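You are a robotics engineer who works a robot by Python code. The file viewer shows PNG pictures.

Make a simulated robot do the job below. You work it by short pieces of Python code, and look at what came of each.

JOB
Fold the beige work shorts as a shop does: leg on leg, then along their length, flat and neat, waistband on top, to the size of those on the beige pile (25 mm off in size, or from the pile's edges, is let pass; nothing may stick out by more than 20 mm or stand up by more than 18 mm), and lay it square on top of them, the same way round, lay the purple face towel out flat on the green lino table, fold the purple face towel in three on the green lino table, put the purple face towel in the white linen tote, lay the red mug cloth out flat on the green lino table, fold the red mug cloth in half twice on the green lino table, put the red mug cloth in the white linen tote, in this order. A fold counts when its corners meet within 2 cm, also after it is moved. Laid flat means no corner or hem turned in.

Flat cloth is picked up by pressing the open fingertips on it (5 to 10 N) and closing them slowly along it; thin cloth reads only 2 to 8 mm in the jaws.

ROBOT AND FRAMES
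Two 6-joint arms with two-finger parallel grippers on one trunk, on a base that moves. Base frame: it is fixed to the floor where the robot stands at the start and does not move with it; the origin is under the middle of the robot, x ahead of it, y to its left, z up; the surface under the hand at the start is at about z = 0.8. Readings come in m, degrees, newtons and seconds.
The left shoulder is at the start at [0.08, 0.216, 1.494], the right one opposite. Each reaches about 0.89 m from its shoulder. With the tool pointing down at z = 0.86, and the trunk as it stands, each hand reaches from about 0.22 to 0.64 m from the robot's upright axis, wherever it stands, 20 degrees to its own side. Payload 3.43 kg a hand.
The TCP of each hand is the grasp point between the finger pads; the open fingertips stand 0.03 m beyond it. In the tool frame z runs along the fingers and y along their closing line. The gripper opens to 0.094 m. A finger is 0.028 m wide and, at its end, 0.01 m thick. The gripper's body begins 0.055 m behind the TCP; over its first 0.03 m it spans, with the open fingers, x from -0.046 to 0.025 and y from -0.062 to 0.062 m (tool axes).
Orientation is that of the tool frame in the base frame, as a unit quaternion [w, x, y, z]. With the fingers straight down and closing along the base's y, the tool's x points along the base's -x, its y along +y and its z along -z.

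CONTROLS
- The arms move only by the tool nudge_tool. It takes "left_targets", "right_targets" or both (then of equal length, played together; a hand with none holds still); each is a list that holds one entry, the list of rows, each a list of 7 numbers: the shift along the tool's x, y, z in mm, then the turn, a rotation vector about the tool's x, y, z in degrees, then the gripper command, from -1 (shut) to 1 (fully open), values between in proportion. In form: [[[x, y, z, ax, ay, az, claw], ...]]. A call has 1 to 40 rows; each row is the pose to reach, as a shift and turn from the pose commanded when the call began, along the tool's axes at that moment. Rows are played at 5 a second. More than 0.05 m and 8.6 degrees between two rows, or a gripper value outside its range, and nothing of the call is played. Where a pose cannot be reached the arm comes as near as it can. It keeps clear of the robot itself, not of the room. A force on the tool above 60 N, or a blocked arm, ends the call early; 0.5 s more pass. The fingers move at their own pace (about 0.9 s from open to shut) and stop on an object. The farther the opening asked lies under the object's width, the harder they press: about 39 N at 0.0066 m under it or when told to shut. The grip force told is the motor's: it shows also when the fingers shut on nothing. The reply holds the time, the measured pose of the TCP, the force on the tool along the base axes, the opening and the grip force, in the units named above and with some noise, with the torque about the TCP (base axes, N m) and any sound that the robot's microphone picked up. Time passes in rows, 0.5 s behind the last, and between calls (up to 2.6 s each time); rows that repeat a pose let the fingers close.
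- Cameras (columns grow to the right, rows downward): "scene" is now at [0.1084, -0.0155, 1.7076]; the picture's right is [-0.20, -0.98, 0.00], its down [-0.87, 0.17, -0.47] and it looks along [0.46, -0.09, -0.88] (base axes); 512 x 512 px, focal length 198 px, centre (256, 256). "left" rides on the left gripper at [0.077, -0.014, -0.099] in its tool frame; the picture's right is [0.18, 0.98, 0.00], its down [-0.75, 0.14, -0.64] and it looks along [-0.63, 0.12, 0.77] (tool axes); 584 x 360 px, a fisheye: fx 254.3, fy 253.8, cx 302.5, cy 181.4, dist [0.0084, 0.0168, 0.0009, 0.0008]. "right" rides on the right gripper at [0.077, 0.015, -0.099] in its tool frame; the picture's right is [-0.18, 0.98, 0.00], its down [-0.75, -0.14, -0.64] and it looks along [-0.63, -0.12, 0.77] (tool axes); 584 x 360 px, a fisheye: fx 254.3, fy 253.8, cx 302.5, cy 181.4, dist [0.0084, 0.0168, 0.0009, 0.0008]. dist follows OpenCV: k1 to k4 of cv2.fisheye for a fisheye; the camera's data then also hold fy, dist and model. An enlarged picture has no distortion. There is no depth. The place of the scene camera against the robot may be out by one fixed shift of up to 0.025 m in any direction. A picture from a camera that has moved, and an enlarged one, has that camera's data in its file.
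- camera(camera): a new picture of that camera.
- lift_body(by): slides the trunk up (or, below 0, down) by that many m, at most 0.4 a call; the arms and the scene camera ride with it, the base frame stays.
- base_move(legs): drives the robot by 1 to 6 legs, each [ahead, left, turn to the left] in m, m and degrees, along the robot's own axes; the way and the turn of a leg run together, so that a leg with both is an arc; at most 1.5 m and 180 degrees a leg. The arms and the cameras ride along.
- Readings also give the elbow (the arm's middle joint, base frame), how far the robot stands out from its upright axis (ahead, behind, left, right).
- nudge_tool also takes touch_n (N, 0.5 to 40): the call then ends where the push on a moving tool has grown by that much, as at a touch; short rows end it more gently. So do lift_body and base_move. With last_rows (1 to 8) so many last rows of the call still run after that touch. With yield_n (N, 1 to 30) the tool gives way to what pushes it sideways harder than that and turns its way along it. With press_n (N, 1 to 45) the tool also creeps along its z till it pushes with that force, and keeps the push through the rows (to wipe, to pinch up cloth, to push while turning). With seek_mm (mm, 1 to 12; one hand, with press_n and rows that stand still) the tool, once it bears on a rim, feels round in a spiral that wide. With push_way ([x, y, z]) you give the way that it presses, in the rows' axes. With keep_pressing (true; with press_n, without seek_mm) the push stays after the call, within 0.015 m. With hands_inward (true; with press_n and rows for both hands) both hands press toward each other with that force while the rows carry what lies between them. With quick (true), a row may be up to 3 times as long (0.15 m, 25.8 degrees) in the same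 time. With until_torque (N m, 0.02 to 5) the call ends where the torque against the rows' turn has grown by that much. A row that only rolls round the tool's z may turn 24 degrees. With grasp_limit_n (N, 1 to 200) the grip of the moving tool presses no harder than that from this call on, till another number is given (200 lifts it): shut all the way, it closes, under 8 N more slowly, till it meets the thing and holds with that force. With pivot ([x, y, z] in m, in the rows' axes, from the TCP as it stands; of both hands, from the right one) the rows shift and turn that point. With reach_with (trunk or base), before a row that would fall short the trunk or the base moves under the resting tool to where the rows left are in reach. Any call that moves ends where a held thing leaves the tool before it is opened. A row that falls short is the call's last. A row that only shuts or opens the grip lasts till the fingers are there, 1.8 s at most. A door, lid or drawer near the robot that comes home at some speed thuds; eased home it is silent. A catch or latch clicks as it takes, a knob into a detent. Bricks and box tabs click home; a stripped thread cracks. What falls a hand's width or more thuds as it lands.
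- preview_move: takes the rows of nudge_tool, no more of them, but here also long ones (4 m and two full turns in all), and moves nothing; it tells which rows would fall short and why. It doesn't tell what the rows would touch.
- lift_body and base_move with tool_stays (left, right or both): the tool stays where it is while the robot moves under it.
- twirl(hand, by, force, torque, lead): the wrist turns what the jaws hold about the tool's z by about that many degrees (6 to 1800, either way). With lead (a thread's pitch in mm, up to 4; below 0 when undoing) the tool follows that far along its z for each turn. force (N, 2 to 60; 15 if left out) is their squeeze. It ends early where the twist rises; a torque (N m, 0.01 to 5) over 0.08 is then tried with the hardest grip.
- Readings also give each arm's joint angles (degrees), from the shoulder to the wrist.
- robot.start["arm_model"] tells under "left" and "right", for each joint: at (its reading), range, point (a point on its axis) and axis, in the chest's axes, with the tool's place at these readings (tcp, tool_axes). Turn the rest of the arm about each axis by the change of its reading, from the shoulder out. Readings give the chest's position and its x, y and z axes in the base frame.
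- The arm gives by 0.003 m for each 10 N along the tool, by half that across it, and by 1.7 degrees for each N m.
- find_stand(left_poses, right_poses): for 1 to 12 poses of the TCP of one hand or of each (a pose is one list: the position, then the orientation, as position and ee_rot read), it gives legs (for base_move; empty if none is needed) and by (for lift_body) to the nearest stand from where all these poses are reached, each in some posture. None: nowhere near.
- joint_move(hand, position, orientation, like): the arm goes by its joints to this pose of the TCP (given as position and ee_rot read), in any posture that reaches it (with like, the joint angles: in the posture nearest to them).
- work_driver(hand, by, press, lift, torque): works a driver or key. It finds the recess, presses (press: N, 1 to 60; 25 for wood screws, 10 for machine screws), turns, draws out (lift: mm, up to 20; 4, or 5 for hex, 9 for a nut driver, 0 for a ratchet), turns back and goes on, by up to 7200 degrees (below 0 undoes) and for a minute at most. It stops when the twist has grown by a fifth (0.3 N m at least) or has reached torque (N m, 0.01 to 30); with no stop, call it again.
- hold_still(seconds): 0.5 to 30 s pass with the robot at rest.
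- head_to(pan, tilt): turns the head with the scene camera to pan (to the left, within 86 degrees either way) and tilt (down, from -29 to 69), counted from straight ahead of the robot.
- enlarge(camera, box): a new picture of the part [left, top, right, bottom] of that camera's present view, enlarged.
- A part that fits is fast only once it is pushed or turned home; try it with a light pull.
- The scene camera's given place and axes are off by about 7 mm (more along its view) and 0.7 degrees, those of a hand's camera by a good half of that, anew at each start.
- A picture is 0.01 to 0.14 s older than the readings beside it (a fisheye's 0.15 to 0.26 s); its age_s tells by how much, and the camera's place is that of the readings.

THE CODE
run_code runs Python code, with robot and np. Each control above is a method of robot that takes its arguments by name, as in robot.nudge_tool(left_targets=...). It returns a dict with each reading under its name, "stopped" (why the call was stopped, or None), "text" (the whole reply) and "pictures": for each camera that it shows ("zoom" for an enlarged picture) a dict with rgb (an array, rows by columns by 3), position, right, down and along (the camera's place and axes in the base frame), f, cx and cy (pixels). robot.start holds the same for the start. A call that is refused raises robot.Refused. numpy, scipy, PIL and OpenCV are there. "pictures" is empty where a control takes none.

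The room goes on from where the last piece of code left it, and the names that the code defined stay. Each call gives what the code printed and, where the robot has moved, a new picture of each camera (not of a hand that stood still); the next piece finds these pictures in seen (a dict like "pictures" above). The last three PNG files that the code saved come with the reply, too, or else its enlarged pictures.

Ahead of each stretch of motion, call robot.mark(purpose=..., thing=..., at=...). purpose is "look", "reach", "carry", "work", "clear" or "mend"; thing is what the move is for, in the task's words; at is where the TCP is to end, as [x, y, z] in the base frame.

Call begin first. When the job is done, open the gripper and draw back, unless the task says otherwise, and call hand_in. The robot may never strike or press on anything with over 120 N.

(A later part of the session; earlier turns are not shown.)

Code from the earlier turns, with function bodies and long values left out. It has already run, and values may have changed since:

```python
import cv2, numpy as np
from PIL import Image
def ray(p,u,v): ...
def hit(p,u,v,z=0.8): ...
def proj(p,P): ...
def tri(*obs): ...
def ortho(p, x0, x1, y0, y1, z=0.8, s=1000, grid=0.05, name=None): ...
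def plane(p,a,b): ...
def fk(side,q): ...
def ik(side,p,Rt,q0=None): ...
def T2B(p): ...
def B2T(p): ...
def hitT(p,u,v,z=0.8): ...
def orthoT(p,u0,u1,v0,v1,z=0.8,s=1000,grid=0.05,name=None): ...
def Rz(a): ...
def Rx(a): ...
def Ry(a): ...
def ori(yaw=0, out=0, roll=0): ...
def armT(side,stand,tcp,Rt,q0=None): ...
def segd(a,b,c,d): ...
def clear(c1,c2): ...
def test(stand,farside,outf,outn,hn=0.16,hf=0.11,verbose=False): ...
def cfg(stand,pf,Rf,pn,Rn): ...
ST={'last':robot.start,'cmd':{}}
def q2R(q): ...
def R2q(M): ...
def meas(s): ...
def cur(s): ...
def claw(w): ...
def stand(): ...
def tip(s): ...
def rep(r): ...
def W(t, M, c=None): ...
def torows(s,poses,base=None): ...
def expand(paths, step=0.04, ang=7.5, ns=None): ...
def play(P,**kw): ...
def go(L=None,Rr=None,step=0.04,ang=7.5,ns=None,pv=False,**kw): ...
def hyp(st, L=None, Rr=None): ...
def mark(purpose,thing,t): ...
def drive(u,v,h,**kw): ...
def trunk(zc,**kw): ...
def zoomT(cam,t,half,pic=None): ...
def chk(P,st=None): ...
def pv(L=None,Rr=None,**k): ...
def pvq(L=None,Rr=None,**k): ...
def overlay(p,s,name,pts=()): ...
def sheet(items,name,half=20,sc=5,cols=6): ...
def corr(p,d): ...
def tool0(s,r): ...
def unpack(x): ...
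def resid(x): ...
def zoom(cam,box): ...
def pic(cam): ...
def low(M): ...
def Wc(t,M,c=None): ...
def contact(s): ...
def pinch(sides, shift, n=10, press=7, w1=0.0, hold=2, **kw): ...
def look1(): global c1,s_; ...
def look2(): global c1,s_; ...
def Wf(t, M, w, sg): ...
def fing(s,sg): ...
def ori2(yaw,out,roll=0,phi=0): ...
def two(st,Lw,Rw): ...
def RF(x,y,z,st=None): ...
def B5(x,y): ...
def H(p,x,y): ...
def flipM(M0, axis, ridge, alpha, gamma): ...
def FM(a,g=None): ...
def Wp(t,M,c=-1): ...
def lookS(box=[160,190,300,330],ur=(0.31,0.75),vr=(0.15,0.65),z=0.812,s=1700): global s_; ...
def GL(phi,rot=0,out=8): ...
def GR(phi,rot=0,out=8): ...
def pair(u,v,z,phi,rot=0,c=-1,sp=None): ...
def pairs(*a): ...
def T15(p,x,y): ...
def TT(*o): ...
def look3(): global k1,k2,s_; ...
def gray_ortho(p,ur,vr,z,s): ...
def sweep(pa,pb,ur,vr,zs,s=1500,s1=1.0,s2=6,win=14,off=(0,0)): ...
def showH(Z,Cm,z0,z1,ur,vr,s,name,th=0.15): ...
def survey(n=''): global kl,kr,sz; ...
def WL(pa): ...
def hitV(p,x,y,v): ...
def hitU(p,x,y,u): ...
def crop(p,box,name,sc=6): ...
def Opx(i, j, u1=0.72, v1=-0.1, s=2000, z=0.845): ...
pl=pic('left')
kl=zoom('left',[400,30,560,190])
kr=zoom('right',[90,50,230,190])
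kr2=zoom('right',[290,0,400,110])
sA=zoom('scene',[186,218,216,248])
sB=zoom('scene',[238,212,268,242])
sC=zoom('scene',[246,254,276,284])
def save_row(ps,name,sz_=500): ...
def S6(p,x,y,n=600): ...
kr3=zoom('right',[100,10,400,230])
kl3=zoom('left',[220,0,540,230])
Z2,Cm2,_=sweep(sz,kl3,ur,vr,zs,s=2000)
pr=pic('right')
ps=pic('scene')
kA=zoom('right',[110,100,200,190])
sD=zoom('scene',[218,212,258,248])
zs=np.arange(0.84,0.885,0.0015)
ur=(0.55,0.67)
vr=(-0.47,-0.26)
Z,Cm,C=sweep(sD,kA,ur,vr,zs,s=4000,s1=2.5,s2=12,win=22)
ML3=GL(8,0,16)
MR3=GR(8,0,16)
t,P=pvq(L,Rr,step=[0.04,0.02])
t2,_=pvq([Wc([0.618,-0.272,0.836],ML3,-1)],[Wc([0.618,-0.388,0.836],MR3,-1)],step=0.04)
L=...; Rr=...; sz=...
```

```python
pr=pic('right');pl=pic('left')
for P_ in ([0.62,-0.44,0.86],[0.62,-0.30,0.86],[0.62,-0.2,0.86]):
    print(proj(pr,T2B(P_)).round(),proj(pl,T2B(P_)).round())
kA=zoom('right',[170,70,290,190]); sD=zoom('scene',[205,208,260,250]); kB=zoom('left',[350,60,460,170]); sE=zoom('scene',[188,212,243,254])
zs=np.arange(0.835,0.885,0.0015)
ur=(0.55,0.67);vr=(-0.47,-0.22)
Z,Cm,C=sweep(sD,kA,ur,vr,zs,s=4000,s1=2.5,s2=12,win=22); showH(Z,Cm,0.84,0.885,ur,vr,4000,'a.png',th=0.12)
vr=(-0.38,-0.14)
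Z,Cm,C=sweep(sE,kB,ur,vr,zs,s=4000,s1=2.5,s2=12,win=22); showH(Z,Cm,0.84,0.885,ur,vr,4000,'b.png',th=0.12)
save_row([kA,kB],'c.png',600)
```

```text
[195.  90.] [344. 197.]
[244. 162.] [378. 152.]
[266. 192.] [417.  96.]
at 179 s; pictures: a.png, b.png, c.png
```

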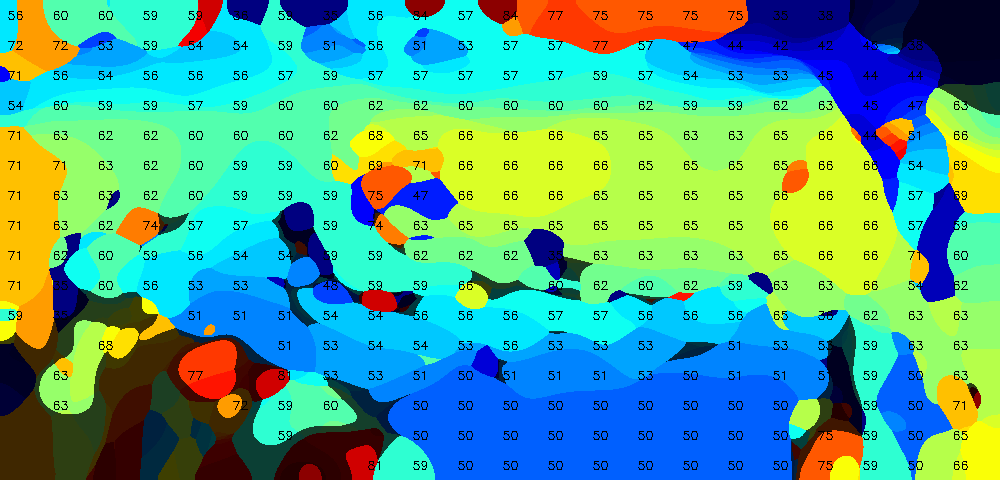

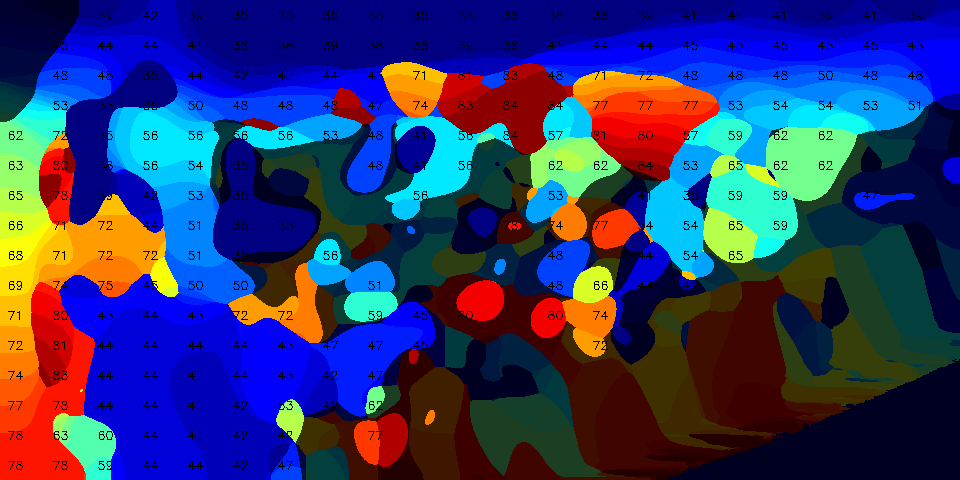

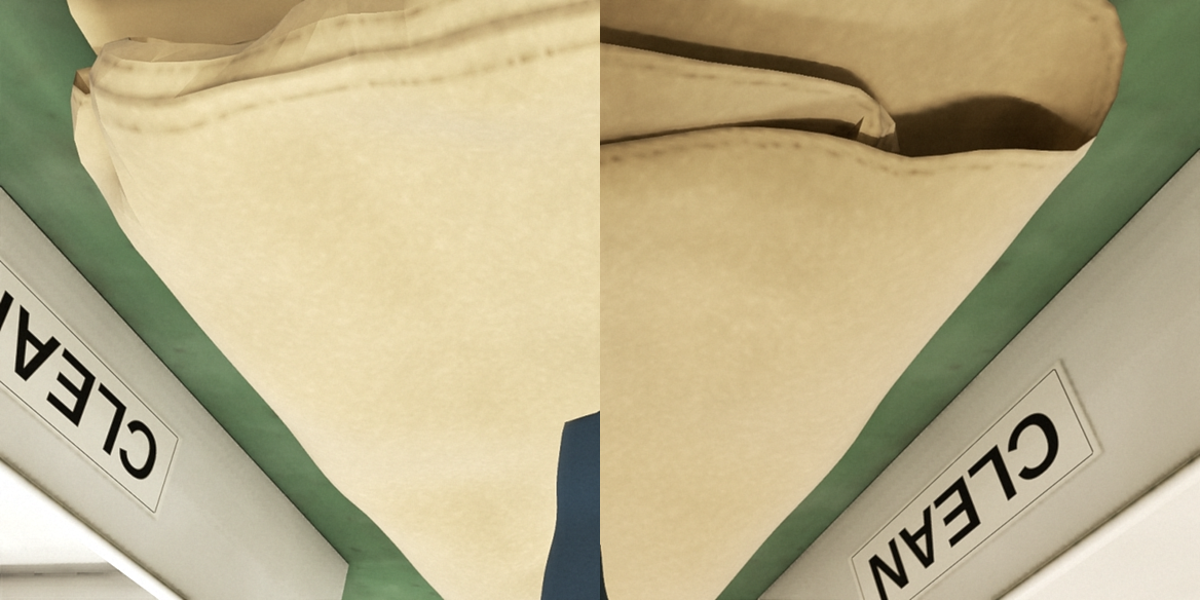

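```python
ML3=GL(11,0,14); MR3=GR(11,0,14)
L=[Wc([0.612,-0.305,0.898],ML3,-1),Wc([0.628,-0.315,0.874],ML3,-1)]
Rr=[Wc([0.606,-0.435,0.898],MR3,-1),Wc([0.622,-0.432,0.874],MR3,-1)]
t,P=pvq(L,Rr,step=[0.04,0.02]); print(t); chk(P)
Ld=[Wc([0.631,-0.316,0.836],ML3,-1)];Rd=[Wc([0.624,-0.432,0.839],MR3,-1)]
t2,_=pvq(Ld,Rd,step=0.04); print(t2)
if t.startswith('every') and t2.startswith('every'):
    mark('work','beige work shorts: pat the fold flat',[0.628,-0.33,0.87])
    play(P)
    go(Ld,Rd,step=0.009,touch_n=10)
    play({s:[(*cur(s),-1)]*9 for s in ('left','right')},press_n=20)
    print(contact('left'),contact('right'))
    mark('clear','beige work shorts',[0.50,-0.17,0.97])
    L=[Wc([0.628,-0.312,0.885],ML3,-1),Wc([0.50,-0.16,0.945],GL(8,0,22),-1)]
    Rr=[Wc([0.622,-0.434,0.885],MR3,-1),Wc([0.50,-0.47,0.945],GR(8,0,22),-1)]
    go(L,Rr,step=[0.025,0.04])
    sz=zoom('scene',[185,205,280,300]); orthoT(sz,0.33,0.72,-0.53,-0.1,0.845,s=2000,grid=0.02,name='b.png')
    kA=zoom('right',[170,70,290,190]); sD=zoom('scene',[205,208,260,250])
    ur=(0.55,0.67);vr=(-0.47,-0.22)
    Z,Cm,C=sweep(sD,kA,ur,vr,zs,s=4000,s1=2.5,s2=12,win=22); showH(Z,Cm,0.84,0.885,ur,vr,4000,'a.png',th=0.12)
```

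```text
every row is in reach
0 [  -1.   18.   93.   21. -101.  -84.] 0.0 [  -2.   18.   92.   21. -101.  -85.] 0.0 clear 0.210 elb 1.08 1.08
1 [ -5.  21.  87.  18. -96. -82.] 0.0 [ -3.  21.  87.  19. -97. -85.] 0.0 clear 0.170 elb 1.09 1.09
2 [ -9.  25.  80.  15. -92. -80.] 0.0 [ -5.  24.  81.  17. -94. -84.] 0.0 clear 0.129 elb 1.10 1.09
3 [-12.  29.  71.  13. -87. -78.] 0.0 [ -6.  27.  75.  15. -90. -84.] 0.0 clear 0.088 elb 1.11 1.10
4 [-15.  35.  61.  11. -81. -76.] 0.0 [ -7.  31.  67.  13. -86. -84.] 0.0 clear 0.047 elb 1.13 1.12
5 [-16.  37.  55.  11. -77. -76.] 0.0 [ -7.  32.  63.  13. -82. -85.] 0.0 clear 0.040 elb 1.14 1.12
6 [-16.  39.  48.  11. -73. -77.] 0.0 [ -7.  34.  57.  13. -79. -86.] 0.0 clear 0.034 elb 1.15 1.13
every row is in reach
t 180.9 stopped: None | stand [-0.048 -0.326 -0.437  1.41 ]
  left tip [ 0.6277 -0.3294  0.8767] F [-1.8 -0.6  1.3] w 0.0 g 30.3 q [-16.0, 39.5, 0.0, 47.5, 10.8, -72.9, -77.0]
  right tip [ 0.6222 -0.4186  0.8776] F [1.  1.3 0.5] w 0.0 g 30.1 q [-7.3, 34.3, 0.0, 57.1, 12.8, -79.0, -85.5]
   left joints allow a turn about the tool's z of: [90.0, -250.0] / right joints allow a turn about the tool's z of: [250.0, -80.0]
t 183.2 stopped: stopped in row 5 (left hand): the force on the tool changed by as much as was asked; the commanded pose now lies on the row's line, as far along as the tool got | stand [-0.05  -0.325 -0.432  1.41 ]
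  left tip [ 0.6305 -0.33    0.8458] F [-1.9 -1.8  4. ] w 0.0 g 29.9 q [-16.0, 43.3, 0.0, 34.7, 11.5, -64.0, -78.8]
  right tip [ 0.6239 -0.418   0.8487] F [ 0.4 -0.4  4.3] w 0.0 g 29.4 q [-7.3, 36.0, 0.0, 48.6, 13.3, -72.5, -87.1]
   left joints allow a turn about the tool's z of: [90.0, -250.0] / right joints allow a turn about the tool's z of: [260.0, -80.0] / stopped in row 5 (left hand): the force on the tool changed by as much as was asked; the commanded pose now lies on the row's line, as far along as the tool got
t 185.4 stopped: None | stand [-0.056 -0.325 -0.432  1.41 ]
  left tip [ 0.632  -0.3317  0.8437] F [-3.4  3.1 19.2] w 0.0 g 30.1 q [-16.1, 46.4, 0.0, 27.7, 11.5, -60.0, -79.5]
  right tip [ 0.6245 -0.4169  0.8455] F [-2.3 -3.6 17.6] w 0.0 g 29.4 q [-7.5, 37.5, 0.0, 44.8, 13.0, -70.2, -87.3]
   left joints allow a turn about the tool's z of: [90.0, -250.0] / right joints allow a turn about the tool's z of: [260.0, -80.0]
[ 0.6326 -0.3181  0.8405] [ 0.6252 -0.4305  0.8423]
t 187.5 stopped: None | stand [-0.048 -0.326 -0.437  1.41 ]
  left tip [ 0.5012 -0.1729  0.9394] F [ 1.4  0.4 -1.1] w 0.0 g 30.1 q [4.0, 15.4, 0.0, 96.6, 23.6, -104.6, -87.8]
  right tip [ 0.5011 -0.4555  0.9395] F [ 1.1 -0.1  0.3] w 0.0 g 29.2 q [-0.1, 15.6, 0.0, 96.3, 22.8, -103.1, -85.0]
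   left joints allow a turn about the tool's z of: [80.0, -260.0] / right joints allow a turn about the tool's z of: [250.0, -80.0]
at 188 s; pictures: scene, right, left, b.png, a.png
```

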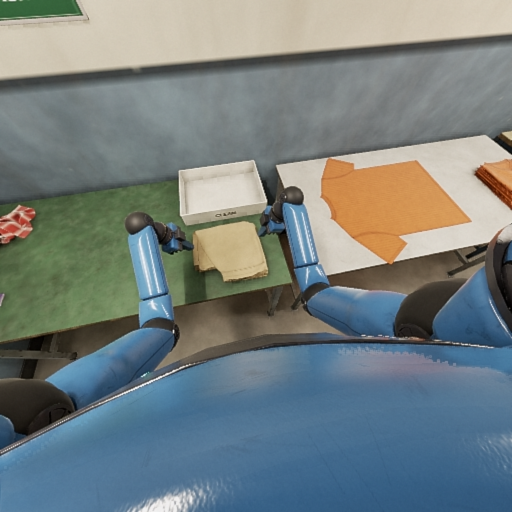

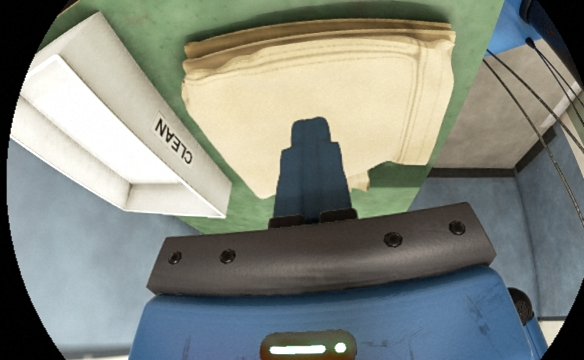

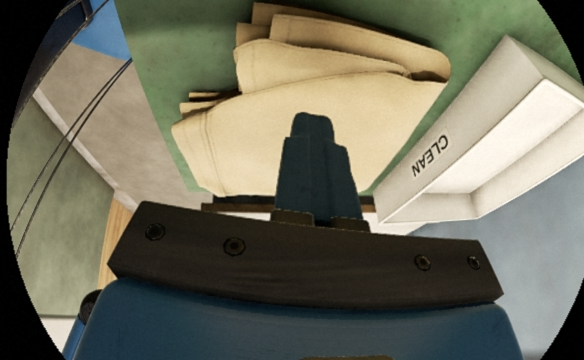

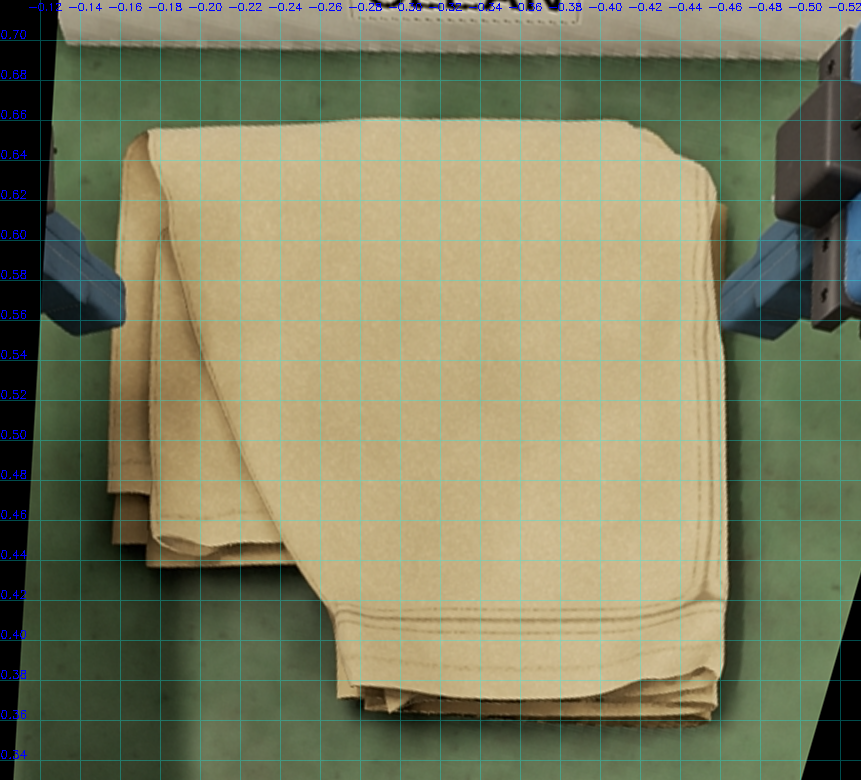

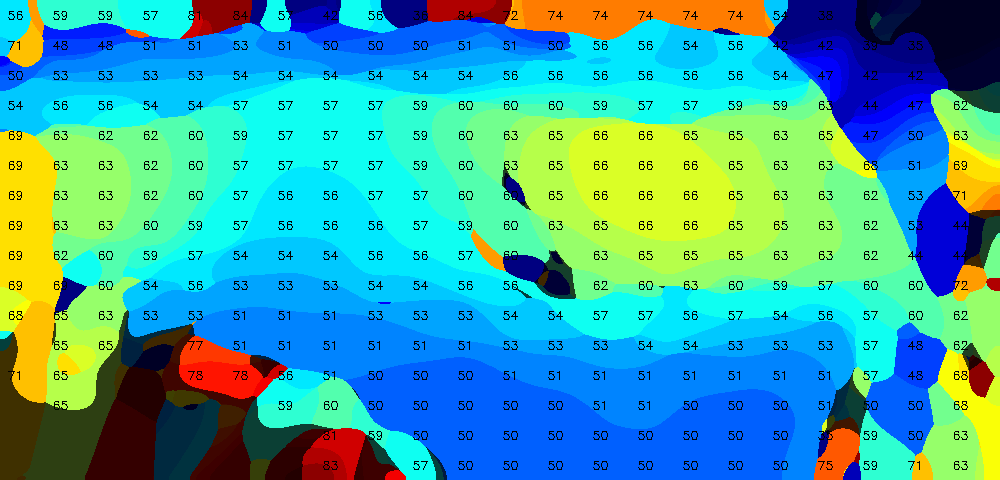

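```python
MR3=GR(11,0,4)
Rr=[Wc([0.615,-0.395,0.898],MR3,-1),Wc([0.631,-0.391,0.874],MR3,-1)]
t,P=pvq(None,Rr,step=[0.04,0.02]); print(t)
Rd=[Wc([0.634,-0.391,0.837],MR3,-1)]
t2,_=pvq(None,Rd,step=0.04); print(t2)
if t.startswith('every') and t2.startswith('every'):
    mark('work','beige work shorts: pat the fold flat',[0.63,-0.378,0.87])
    play(P)
    go(None,Rd,step=0.009,touch_n=10)
    play({'right':[(*cur('right'),-1)]*8},press_n=20)
    print(contact('right'))
    mark('clear','beige work shorts',[0.50,-0.45,0.97])
    Rr=[Wc([0.631,-0.392,0.885],MR3,-1),Wc([0.50,-0.47,0.945],GR(8,0,22),-1)]
    go(None,Rr,step=[0.025,0.04])
    sz=zoom('scene',[185,205,280,300]); orthoT(sz,0.33,0.72,-0.53,-0.1,0.845,s=2000,grid=0.02,name='b.png')
    kA=zoom('right',[170,70,290,190]); sD=zoom('scene',[205,208,260,250])
    ur=(0.55,0.67);vr=(-0.47,-0.22)
    Z,Cm,C=sweep(sD,kA,ur,vr,zs,s=4000,s1=2.5,s2=12,win=22); showH(Z,Cm,0.84,0.885,ur,vr,4000,'a.png',th=0.12)
```

```text
every row is in reach
every row is in reach
t 189.1 stopped: None | stand [-0.049 -0.326 -0.437  1.41 ]
  left tip [ 0.501  -0.1731  0.9398] F [-1.3 -1.2  1.4] w 0.0 g 30.6 q [4.0, 15.4, 0.0, 96.6, 23.6, -104.6, -87.8]
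  right tip [ 0.6313 -0.3779  0.8748] F [ 1.6 -0.2  1. ] w 0.0 g 29.7 q [-15.1, 39.9, 0.0, 47.7, 1.6, -76.0, -75.6]
   right joints allow a turn about the tool's z of: [240.0, -90.0]
t 191.0 stopped: None | stand [-0.05  -0.325 -0.432  1.41 ]
  left tip [ 0.4999 -0.1727  0.9403] F [-1.3 -0.8  0.3] w 0.0 g 30.8 q [4.0, 15.4, 0.0, 96.6, 23.6, -104.6, -87.8]
  right tip [ 0.6347 -0.3774  0.8417] F [ 2.  -0.   6.7] w 0.0 g 29.3 q [-15.0, 43.6, 0.0, 34.5, 1.7, -66.2, -76.0]
   right joints allow a turn about the tool's z of: [240.0, -90.0]
t 192.8 stopped: None | stand [-0.052 -0.325 -0.432  1.41 ]
  left tip [ 0.4986 -0.1727  0.9411] F [ 0.9 -2.6  0.9] w 0.0 g 30.6 q [4.0, 15.4, 0.0, 96.6, 23.6, -104.6, -87.8]
  right tip [ 0.6375 -0.3767  0.8398] F [-1.3 -0.8 19.6] w 0.0 g 29.7 q [-15.0, 45.8, 0.0, 29.5, 1.7, -63.5, -76.1]
   right joints allow a turn about the tool's z of: [240.0, -90.0]
[ 0.6376 -0.3907  0.8387]
t 195.4 stopped: None | stand [-0.049 -0.326 -0.437  1.41 ]
  left tip [ 0.5007 -0.173   0.94  ] F [ 1.6  0.  -0.1] w 0.0 g 29.9 q [4.0, 15.4, 0.0, 96.6, 23.6, -104.7, -87.8]
  right tip [ 0.4984 -0.4579  0.9412] F [ 0.8  0.9 -0.3] w 0.0 g 29.4 q [-0.1, 15.6, 0.0, 96.8, 22.4, -104.0, -85.1]
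   right joints allow a turn about the tool's z of: [250.0, -80.0]
at 195 s; pictures: scene, right, b.png, a.png
```

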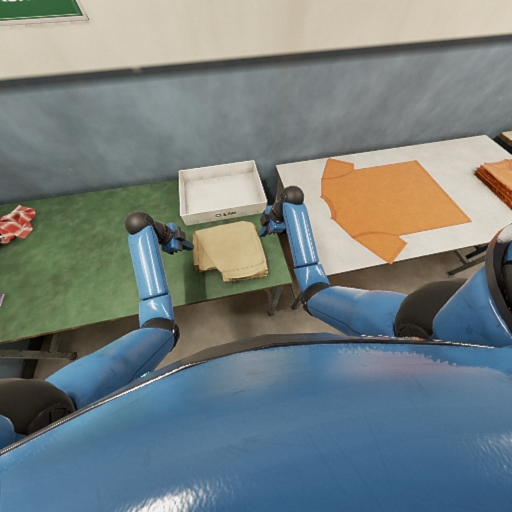

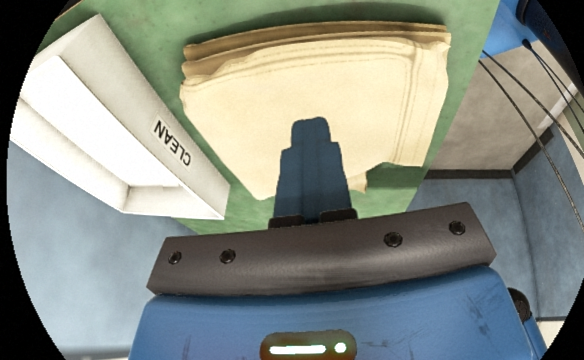

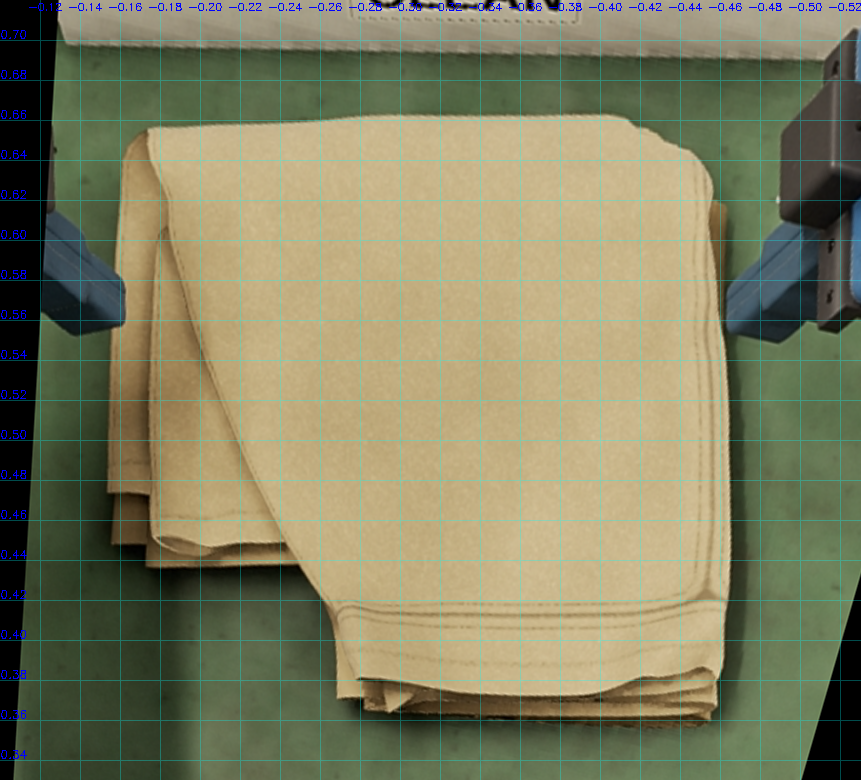

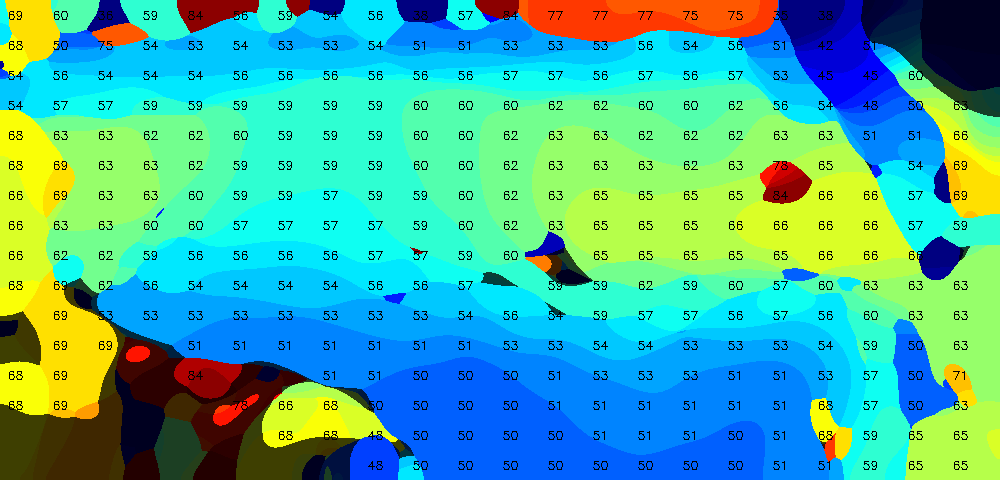

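```python
mark('look','purple face towel',tip('left'))
r=robot.head_to(pan=8,tilt=60); rep(r)
ps=pic('scene')
print(proj(ps,T2B([0.54,0.79,0.82])),proj(ps,T2B([0.9,0.77,0.82])))
x,y=proj(ps,T2B([0.54,0.79,0.82]))
tA=zoom('scene',[max(0,x-45),y-45,max(0,x-45)+90,y+45]); Image.fromarray(tA['rgb']).resize((1024,1024),Image.BICUBIC).save('a.png')
orthoT(tA,0.33,0.75,0.58,1.0,0.81,s=2000,grid=0.05,name='b.png')
```

```text
t 196.6 stopped: None | stand [-0.049 -0.326 -0.432  1.41 ]
  left tip [ 0.5009 -0.1728  0.9399] F [ 1.7  0.1 -0.1] w 0.0 g 30.4 q [4.0, 15.4, 0.0, 96.6, 23.6, -104.6, -87.8]
  right tip [ 0.4984 -0.4577  0.941 ] F [ 0.8  0.9 -0.4] w 0.0 g 29.9 q [-0.1, 15.6, 0.0, 96.8, 22.4, -104.0, -85.1]
[ 52.1563 234.0205] [ 92.8021 185.8011]
at 197 s; pictures: scene, a.png, b.png
```

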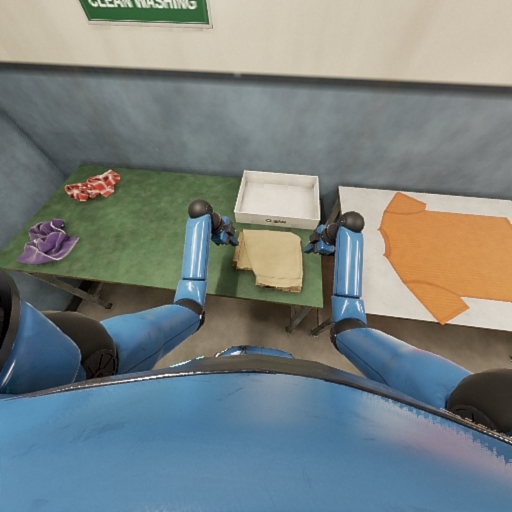

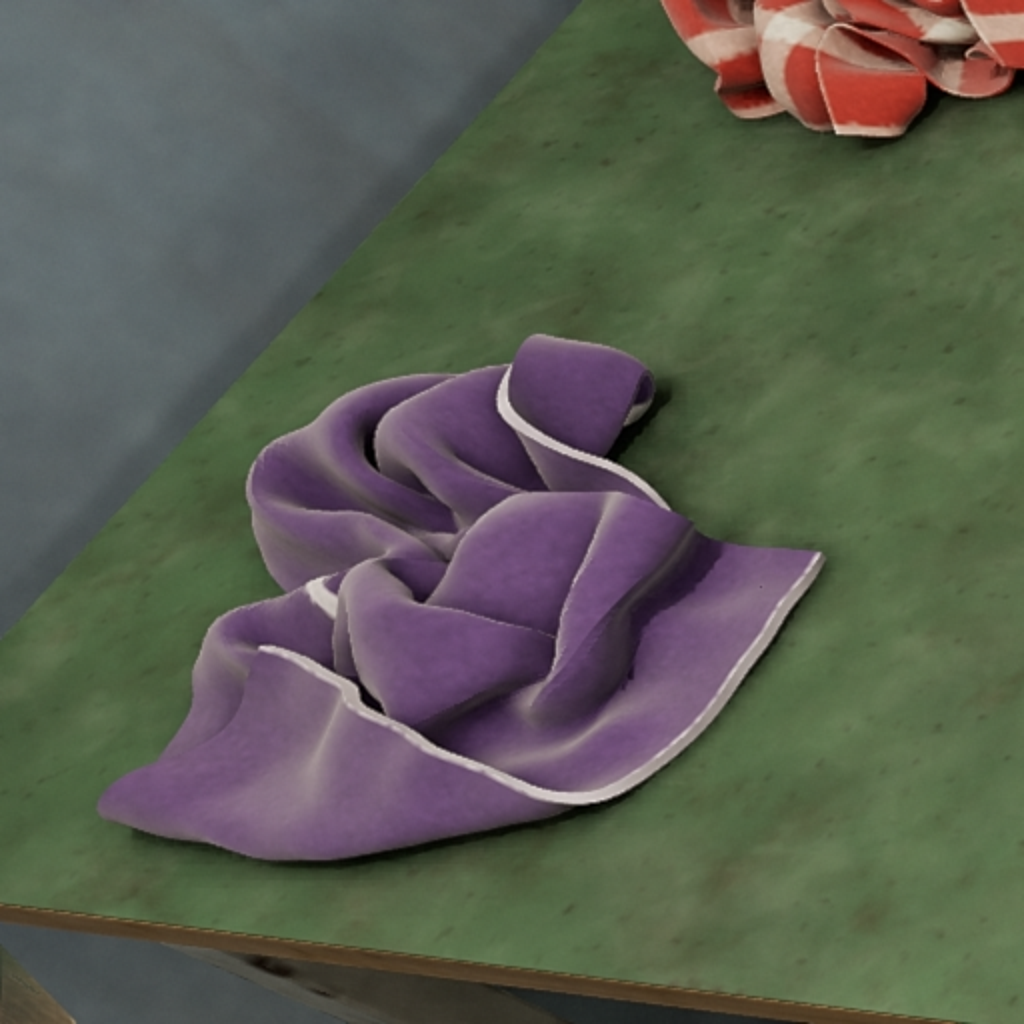

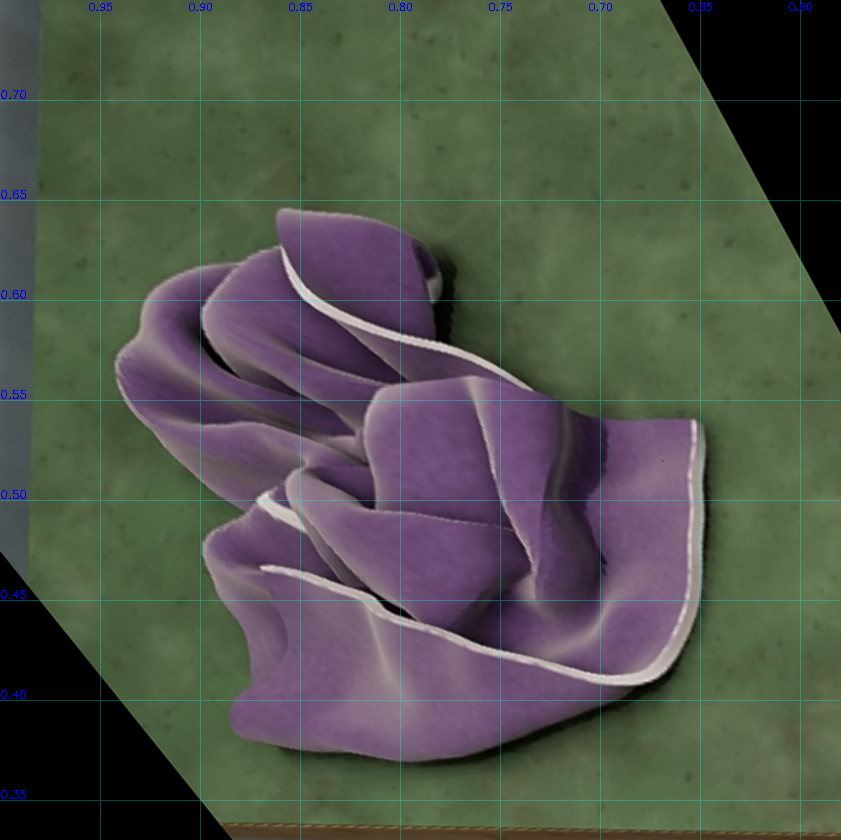

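```python
print(ST['last']['text'])
x,y=proj(ps,T2B([0.9,0.77,0.82]))
rA=zoom('scene',[x-38,y-38,x+38,y+38]); Image.fromarray(rA['rgb']).resize((1024,1024),Image.BICUBIC).save('a.png')
w_=zoom('scene',[0,200,200,400]); Image.fromarray(w_['rgb']).resize((1024,1024),Image.BICUBIC).save('b.png')
```

```text
clock: 196.6
left_position: [0.4148, -0.3181, 0.9674]
left_ee_rot: [0.165, 0.808, 0.553, -0.12]
left_force: [1.6, -0.5, -0.1]
left_ft_torque: [0.11, 0.05, -0.18]
left_gripper_width: 0.0
left_grip_force: 30.4
left_joint angles: [4.0, 15.4, 0.0, 96.6, 23.6, -104.6, -87.8]
left_elbow: [0.121, -0.151, 1.071]
right_position: [0.31, -0.6071, 0.9686]
right_ee_rot: [0.19, -0.579, 0.791, 0.056]
right_force: [1.1, 0.6, -0.4]
right_ft_torque: [0.05, 0.11, -0.01]
right_gripper_width: 0.0
right_grip_force: 29.9
right_joint angles: [-0.1, 15.6, 0.0, 96.8, 22.4, -104.0, -85.1]
right_elbow: [-0.028, -0.566, 1.071]
trunk travel left (down, up): [-0.742, 0.098]
robot x, y, heading: [-0.1527, -0.2912, -20.1]
stands out: [0.59, 0.41, 0.35, 0.38]
chest position: [-0.1545, -0.2906, 1.4103]
chest axes: [[0.9401, -0.3409, -0.0002], [0.3409, 0.9401, 0.0], [0.0002, -0.0001, 1.0]]
head pan, tilt: [8.0, 60.0]
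at 197 s; pictures: a.png, b.png
```

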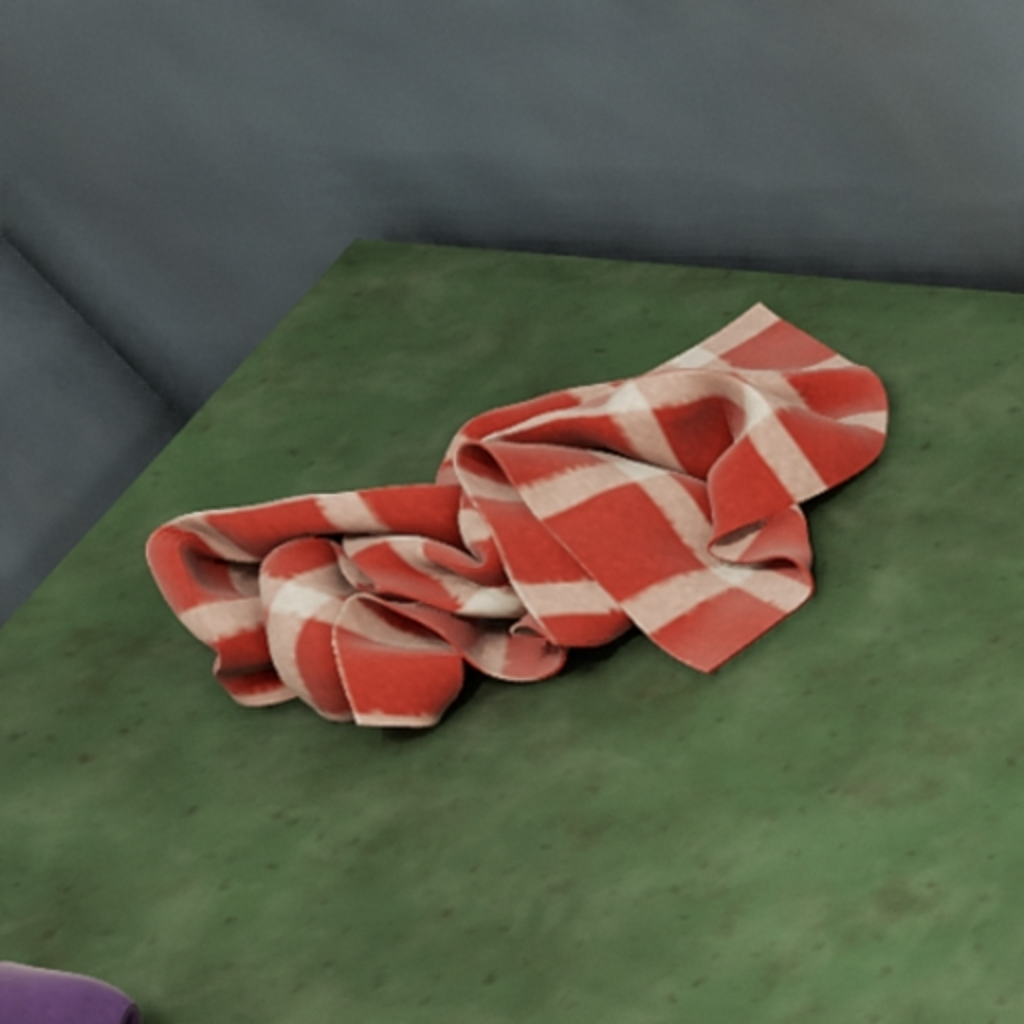

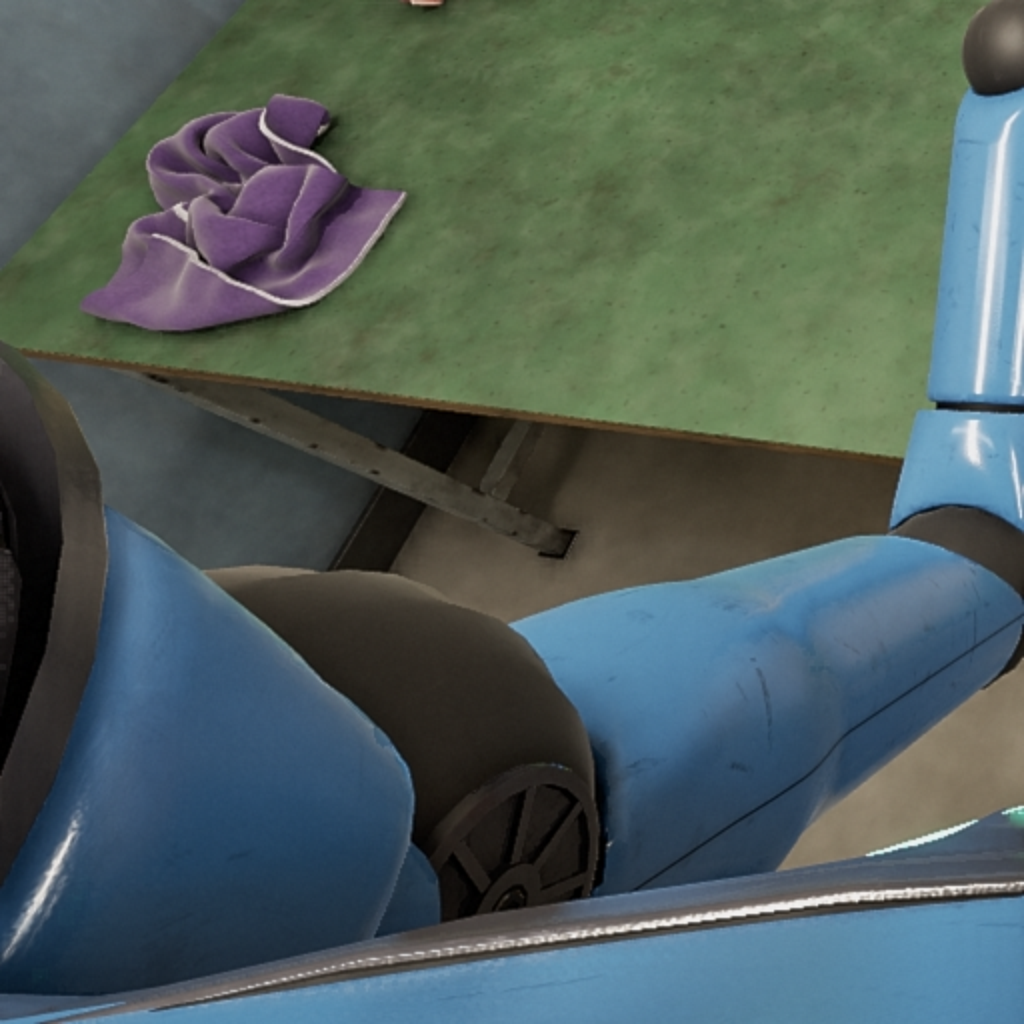

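```python
st=np.array([-0.03,0.59,0,1.41])
mark('reach','purple face towel',[0.52,0.74,0.97])
drive(-0.03,0.59,0)
ps=pic('scene')
x,y=proj(ps,T2B([0.50,0.78,0.82])); print(x,y)
tB=zoom('scene',[x-45,y-45,x+45,y+45]); Image.fromarray(tB['rgb']).resize((1024,1024),Image.BICUBIC).save('a.png')
pl=pic('left'); Image.fromarray(pl['rgb']).resize((1168,720),Image.BICUBIC).save('b.png')
print(ST['last']['stands out'])
```

```text
t 201.9 stopped: None | stand [-0.028  0.572 -0.359  1.41 ]
  left tip [0.5215 0.726  0.9399] F [ 1.1  0.4 -1.1] w 0.0 g 29.8 q [4.0, 15.4, 0.0, 96.6, 23.6, -104.6, -87.8]
  right tip [0.5197 0.441  0.9408] F [1.6 0.5 0. ] w 0.0 g 29.9 q [-0.1, 15.6, 0.0, 96.8, 22.4, -104.0, -85.1]
226.086570797703 261.39235797134984
[0.59, 0.41, 0.32, 0.38]
at 202 s; pictures: scene, right, left, a.png, b.png
```

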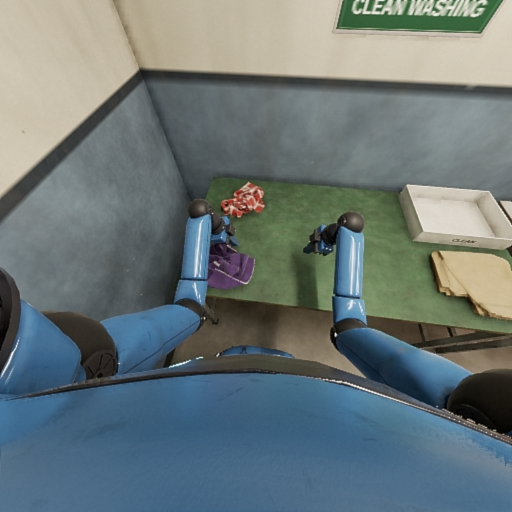

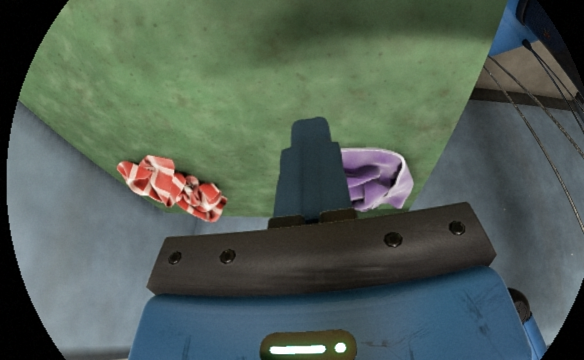

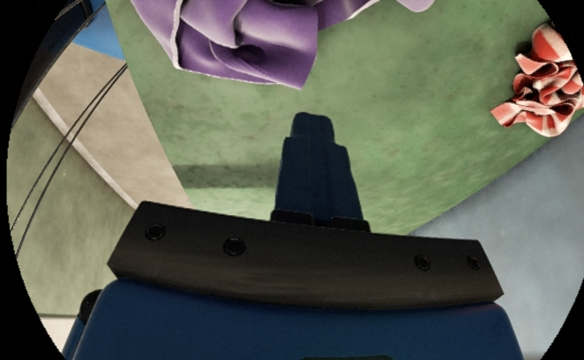

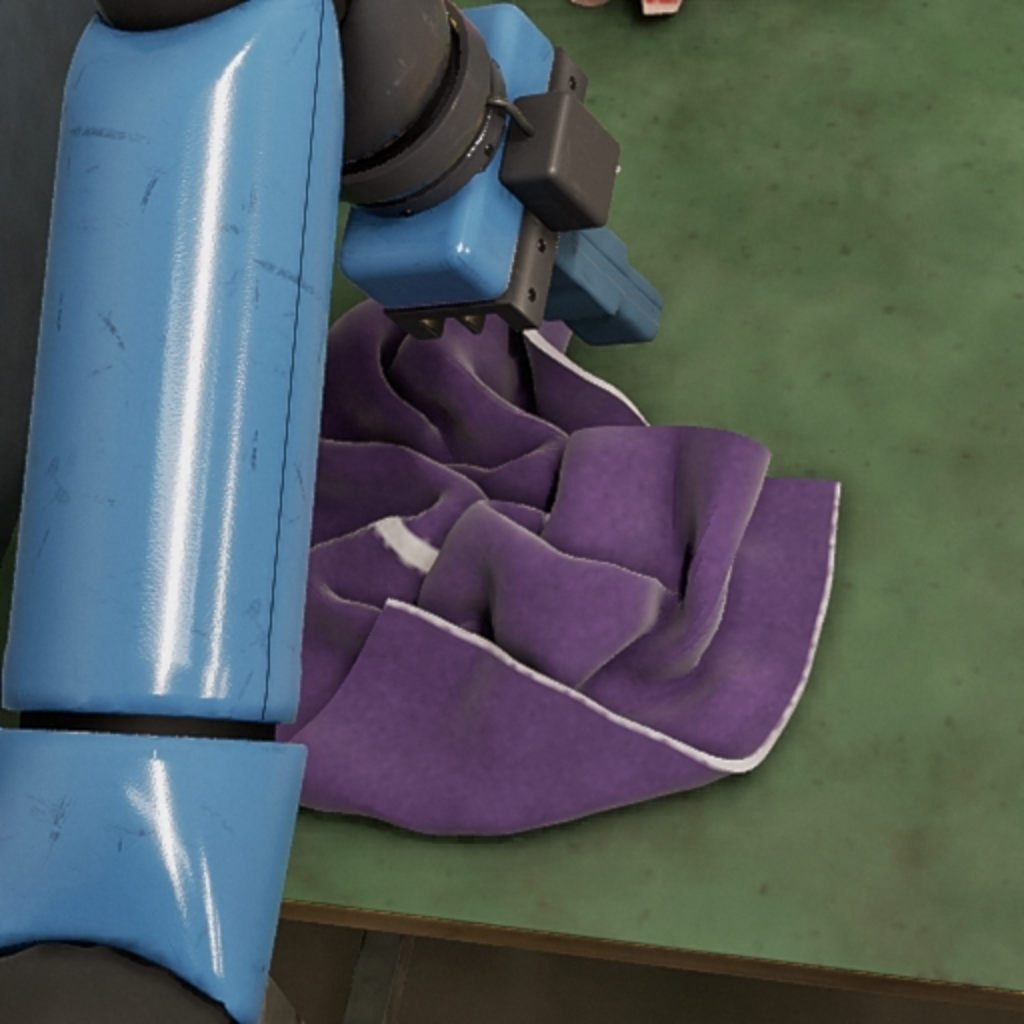

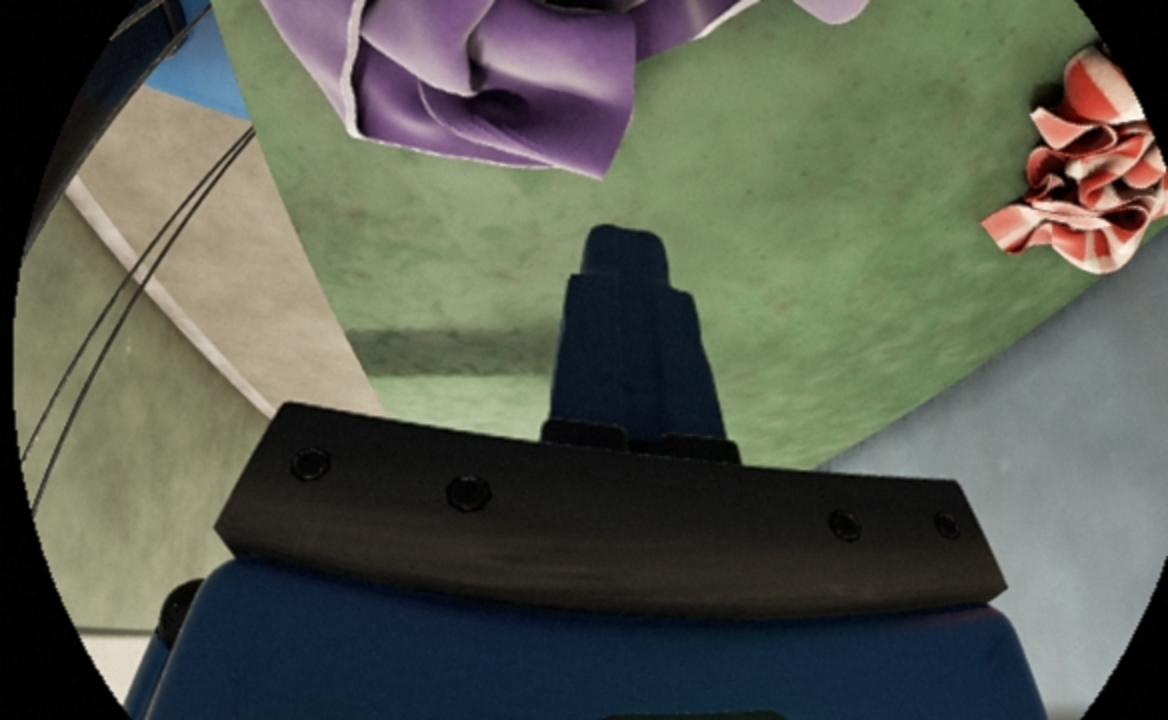

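```python
S1=lambda p,x,y:S6(p,x,y,1024)
pts={'A':((823,553),(839,483)),'B':((260,648),(387,600)),'bend':((585,803),(745,770)),'hem2 bit':((310,585),(377,527)),'ridge':((383,558),(480,501)),'tri':((556,637),(657,580))}
for k,(a,b) in pts.items(): print(k,TT(S1(tA,*a),S1(tB,*b)))
kR=zoom('right',[320,120,430,230]); Image.fromarray(np.rot90(kR['rgb'],2)).resize((1024,1024),Image.BICUBIC).save('a.png')
orthoT(tB,0.33,0.75,0.58,1.0,0.81,s=2000,grid=0.05,name='b.png')
```

```text
A (array([0.5381, 0.6507, 0.8095]), [[-0.3, 2.1], [0.2, -2.1]])
B (array([0.4462, 0.8156, 0.8464]), [[-0.3, 1.5], [0.2, -1.4]])
bend (array([0.4042, 0.6714, 0.8161]), [[-0.5, 1.9], [0.2, -1.9]])
hem2 bit (array([0.4826, 0.8294, 0.837 ]), [[-0.4, 2.0], [0.2, -2.0]])
ridge (array([0.4913, 0.7872, 0.8512]), [[-0.3, 2.0], [0.2, -2.0]])
tri (array([0.4732, 0.7155, 0.831 ]), [[-0.2, 0.9], [0.1, -0.8]])
at 202 s; pictures: a.png, b.png
```

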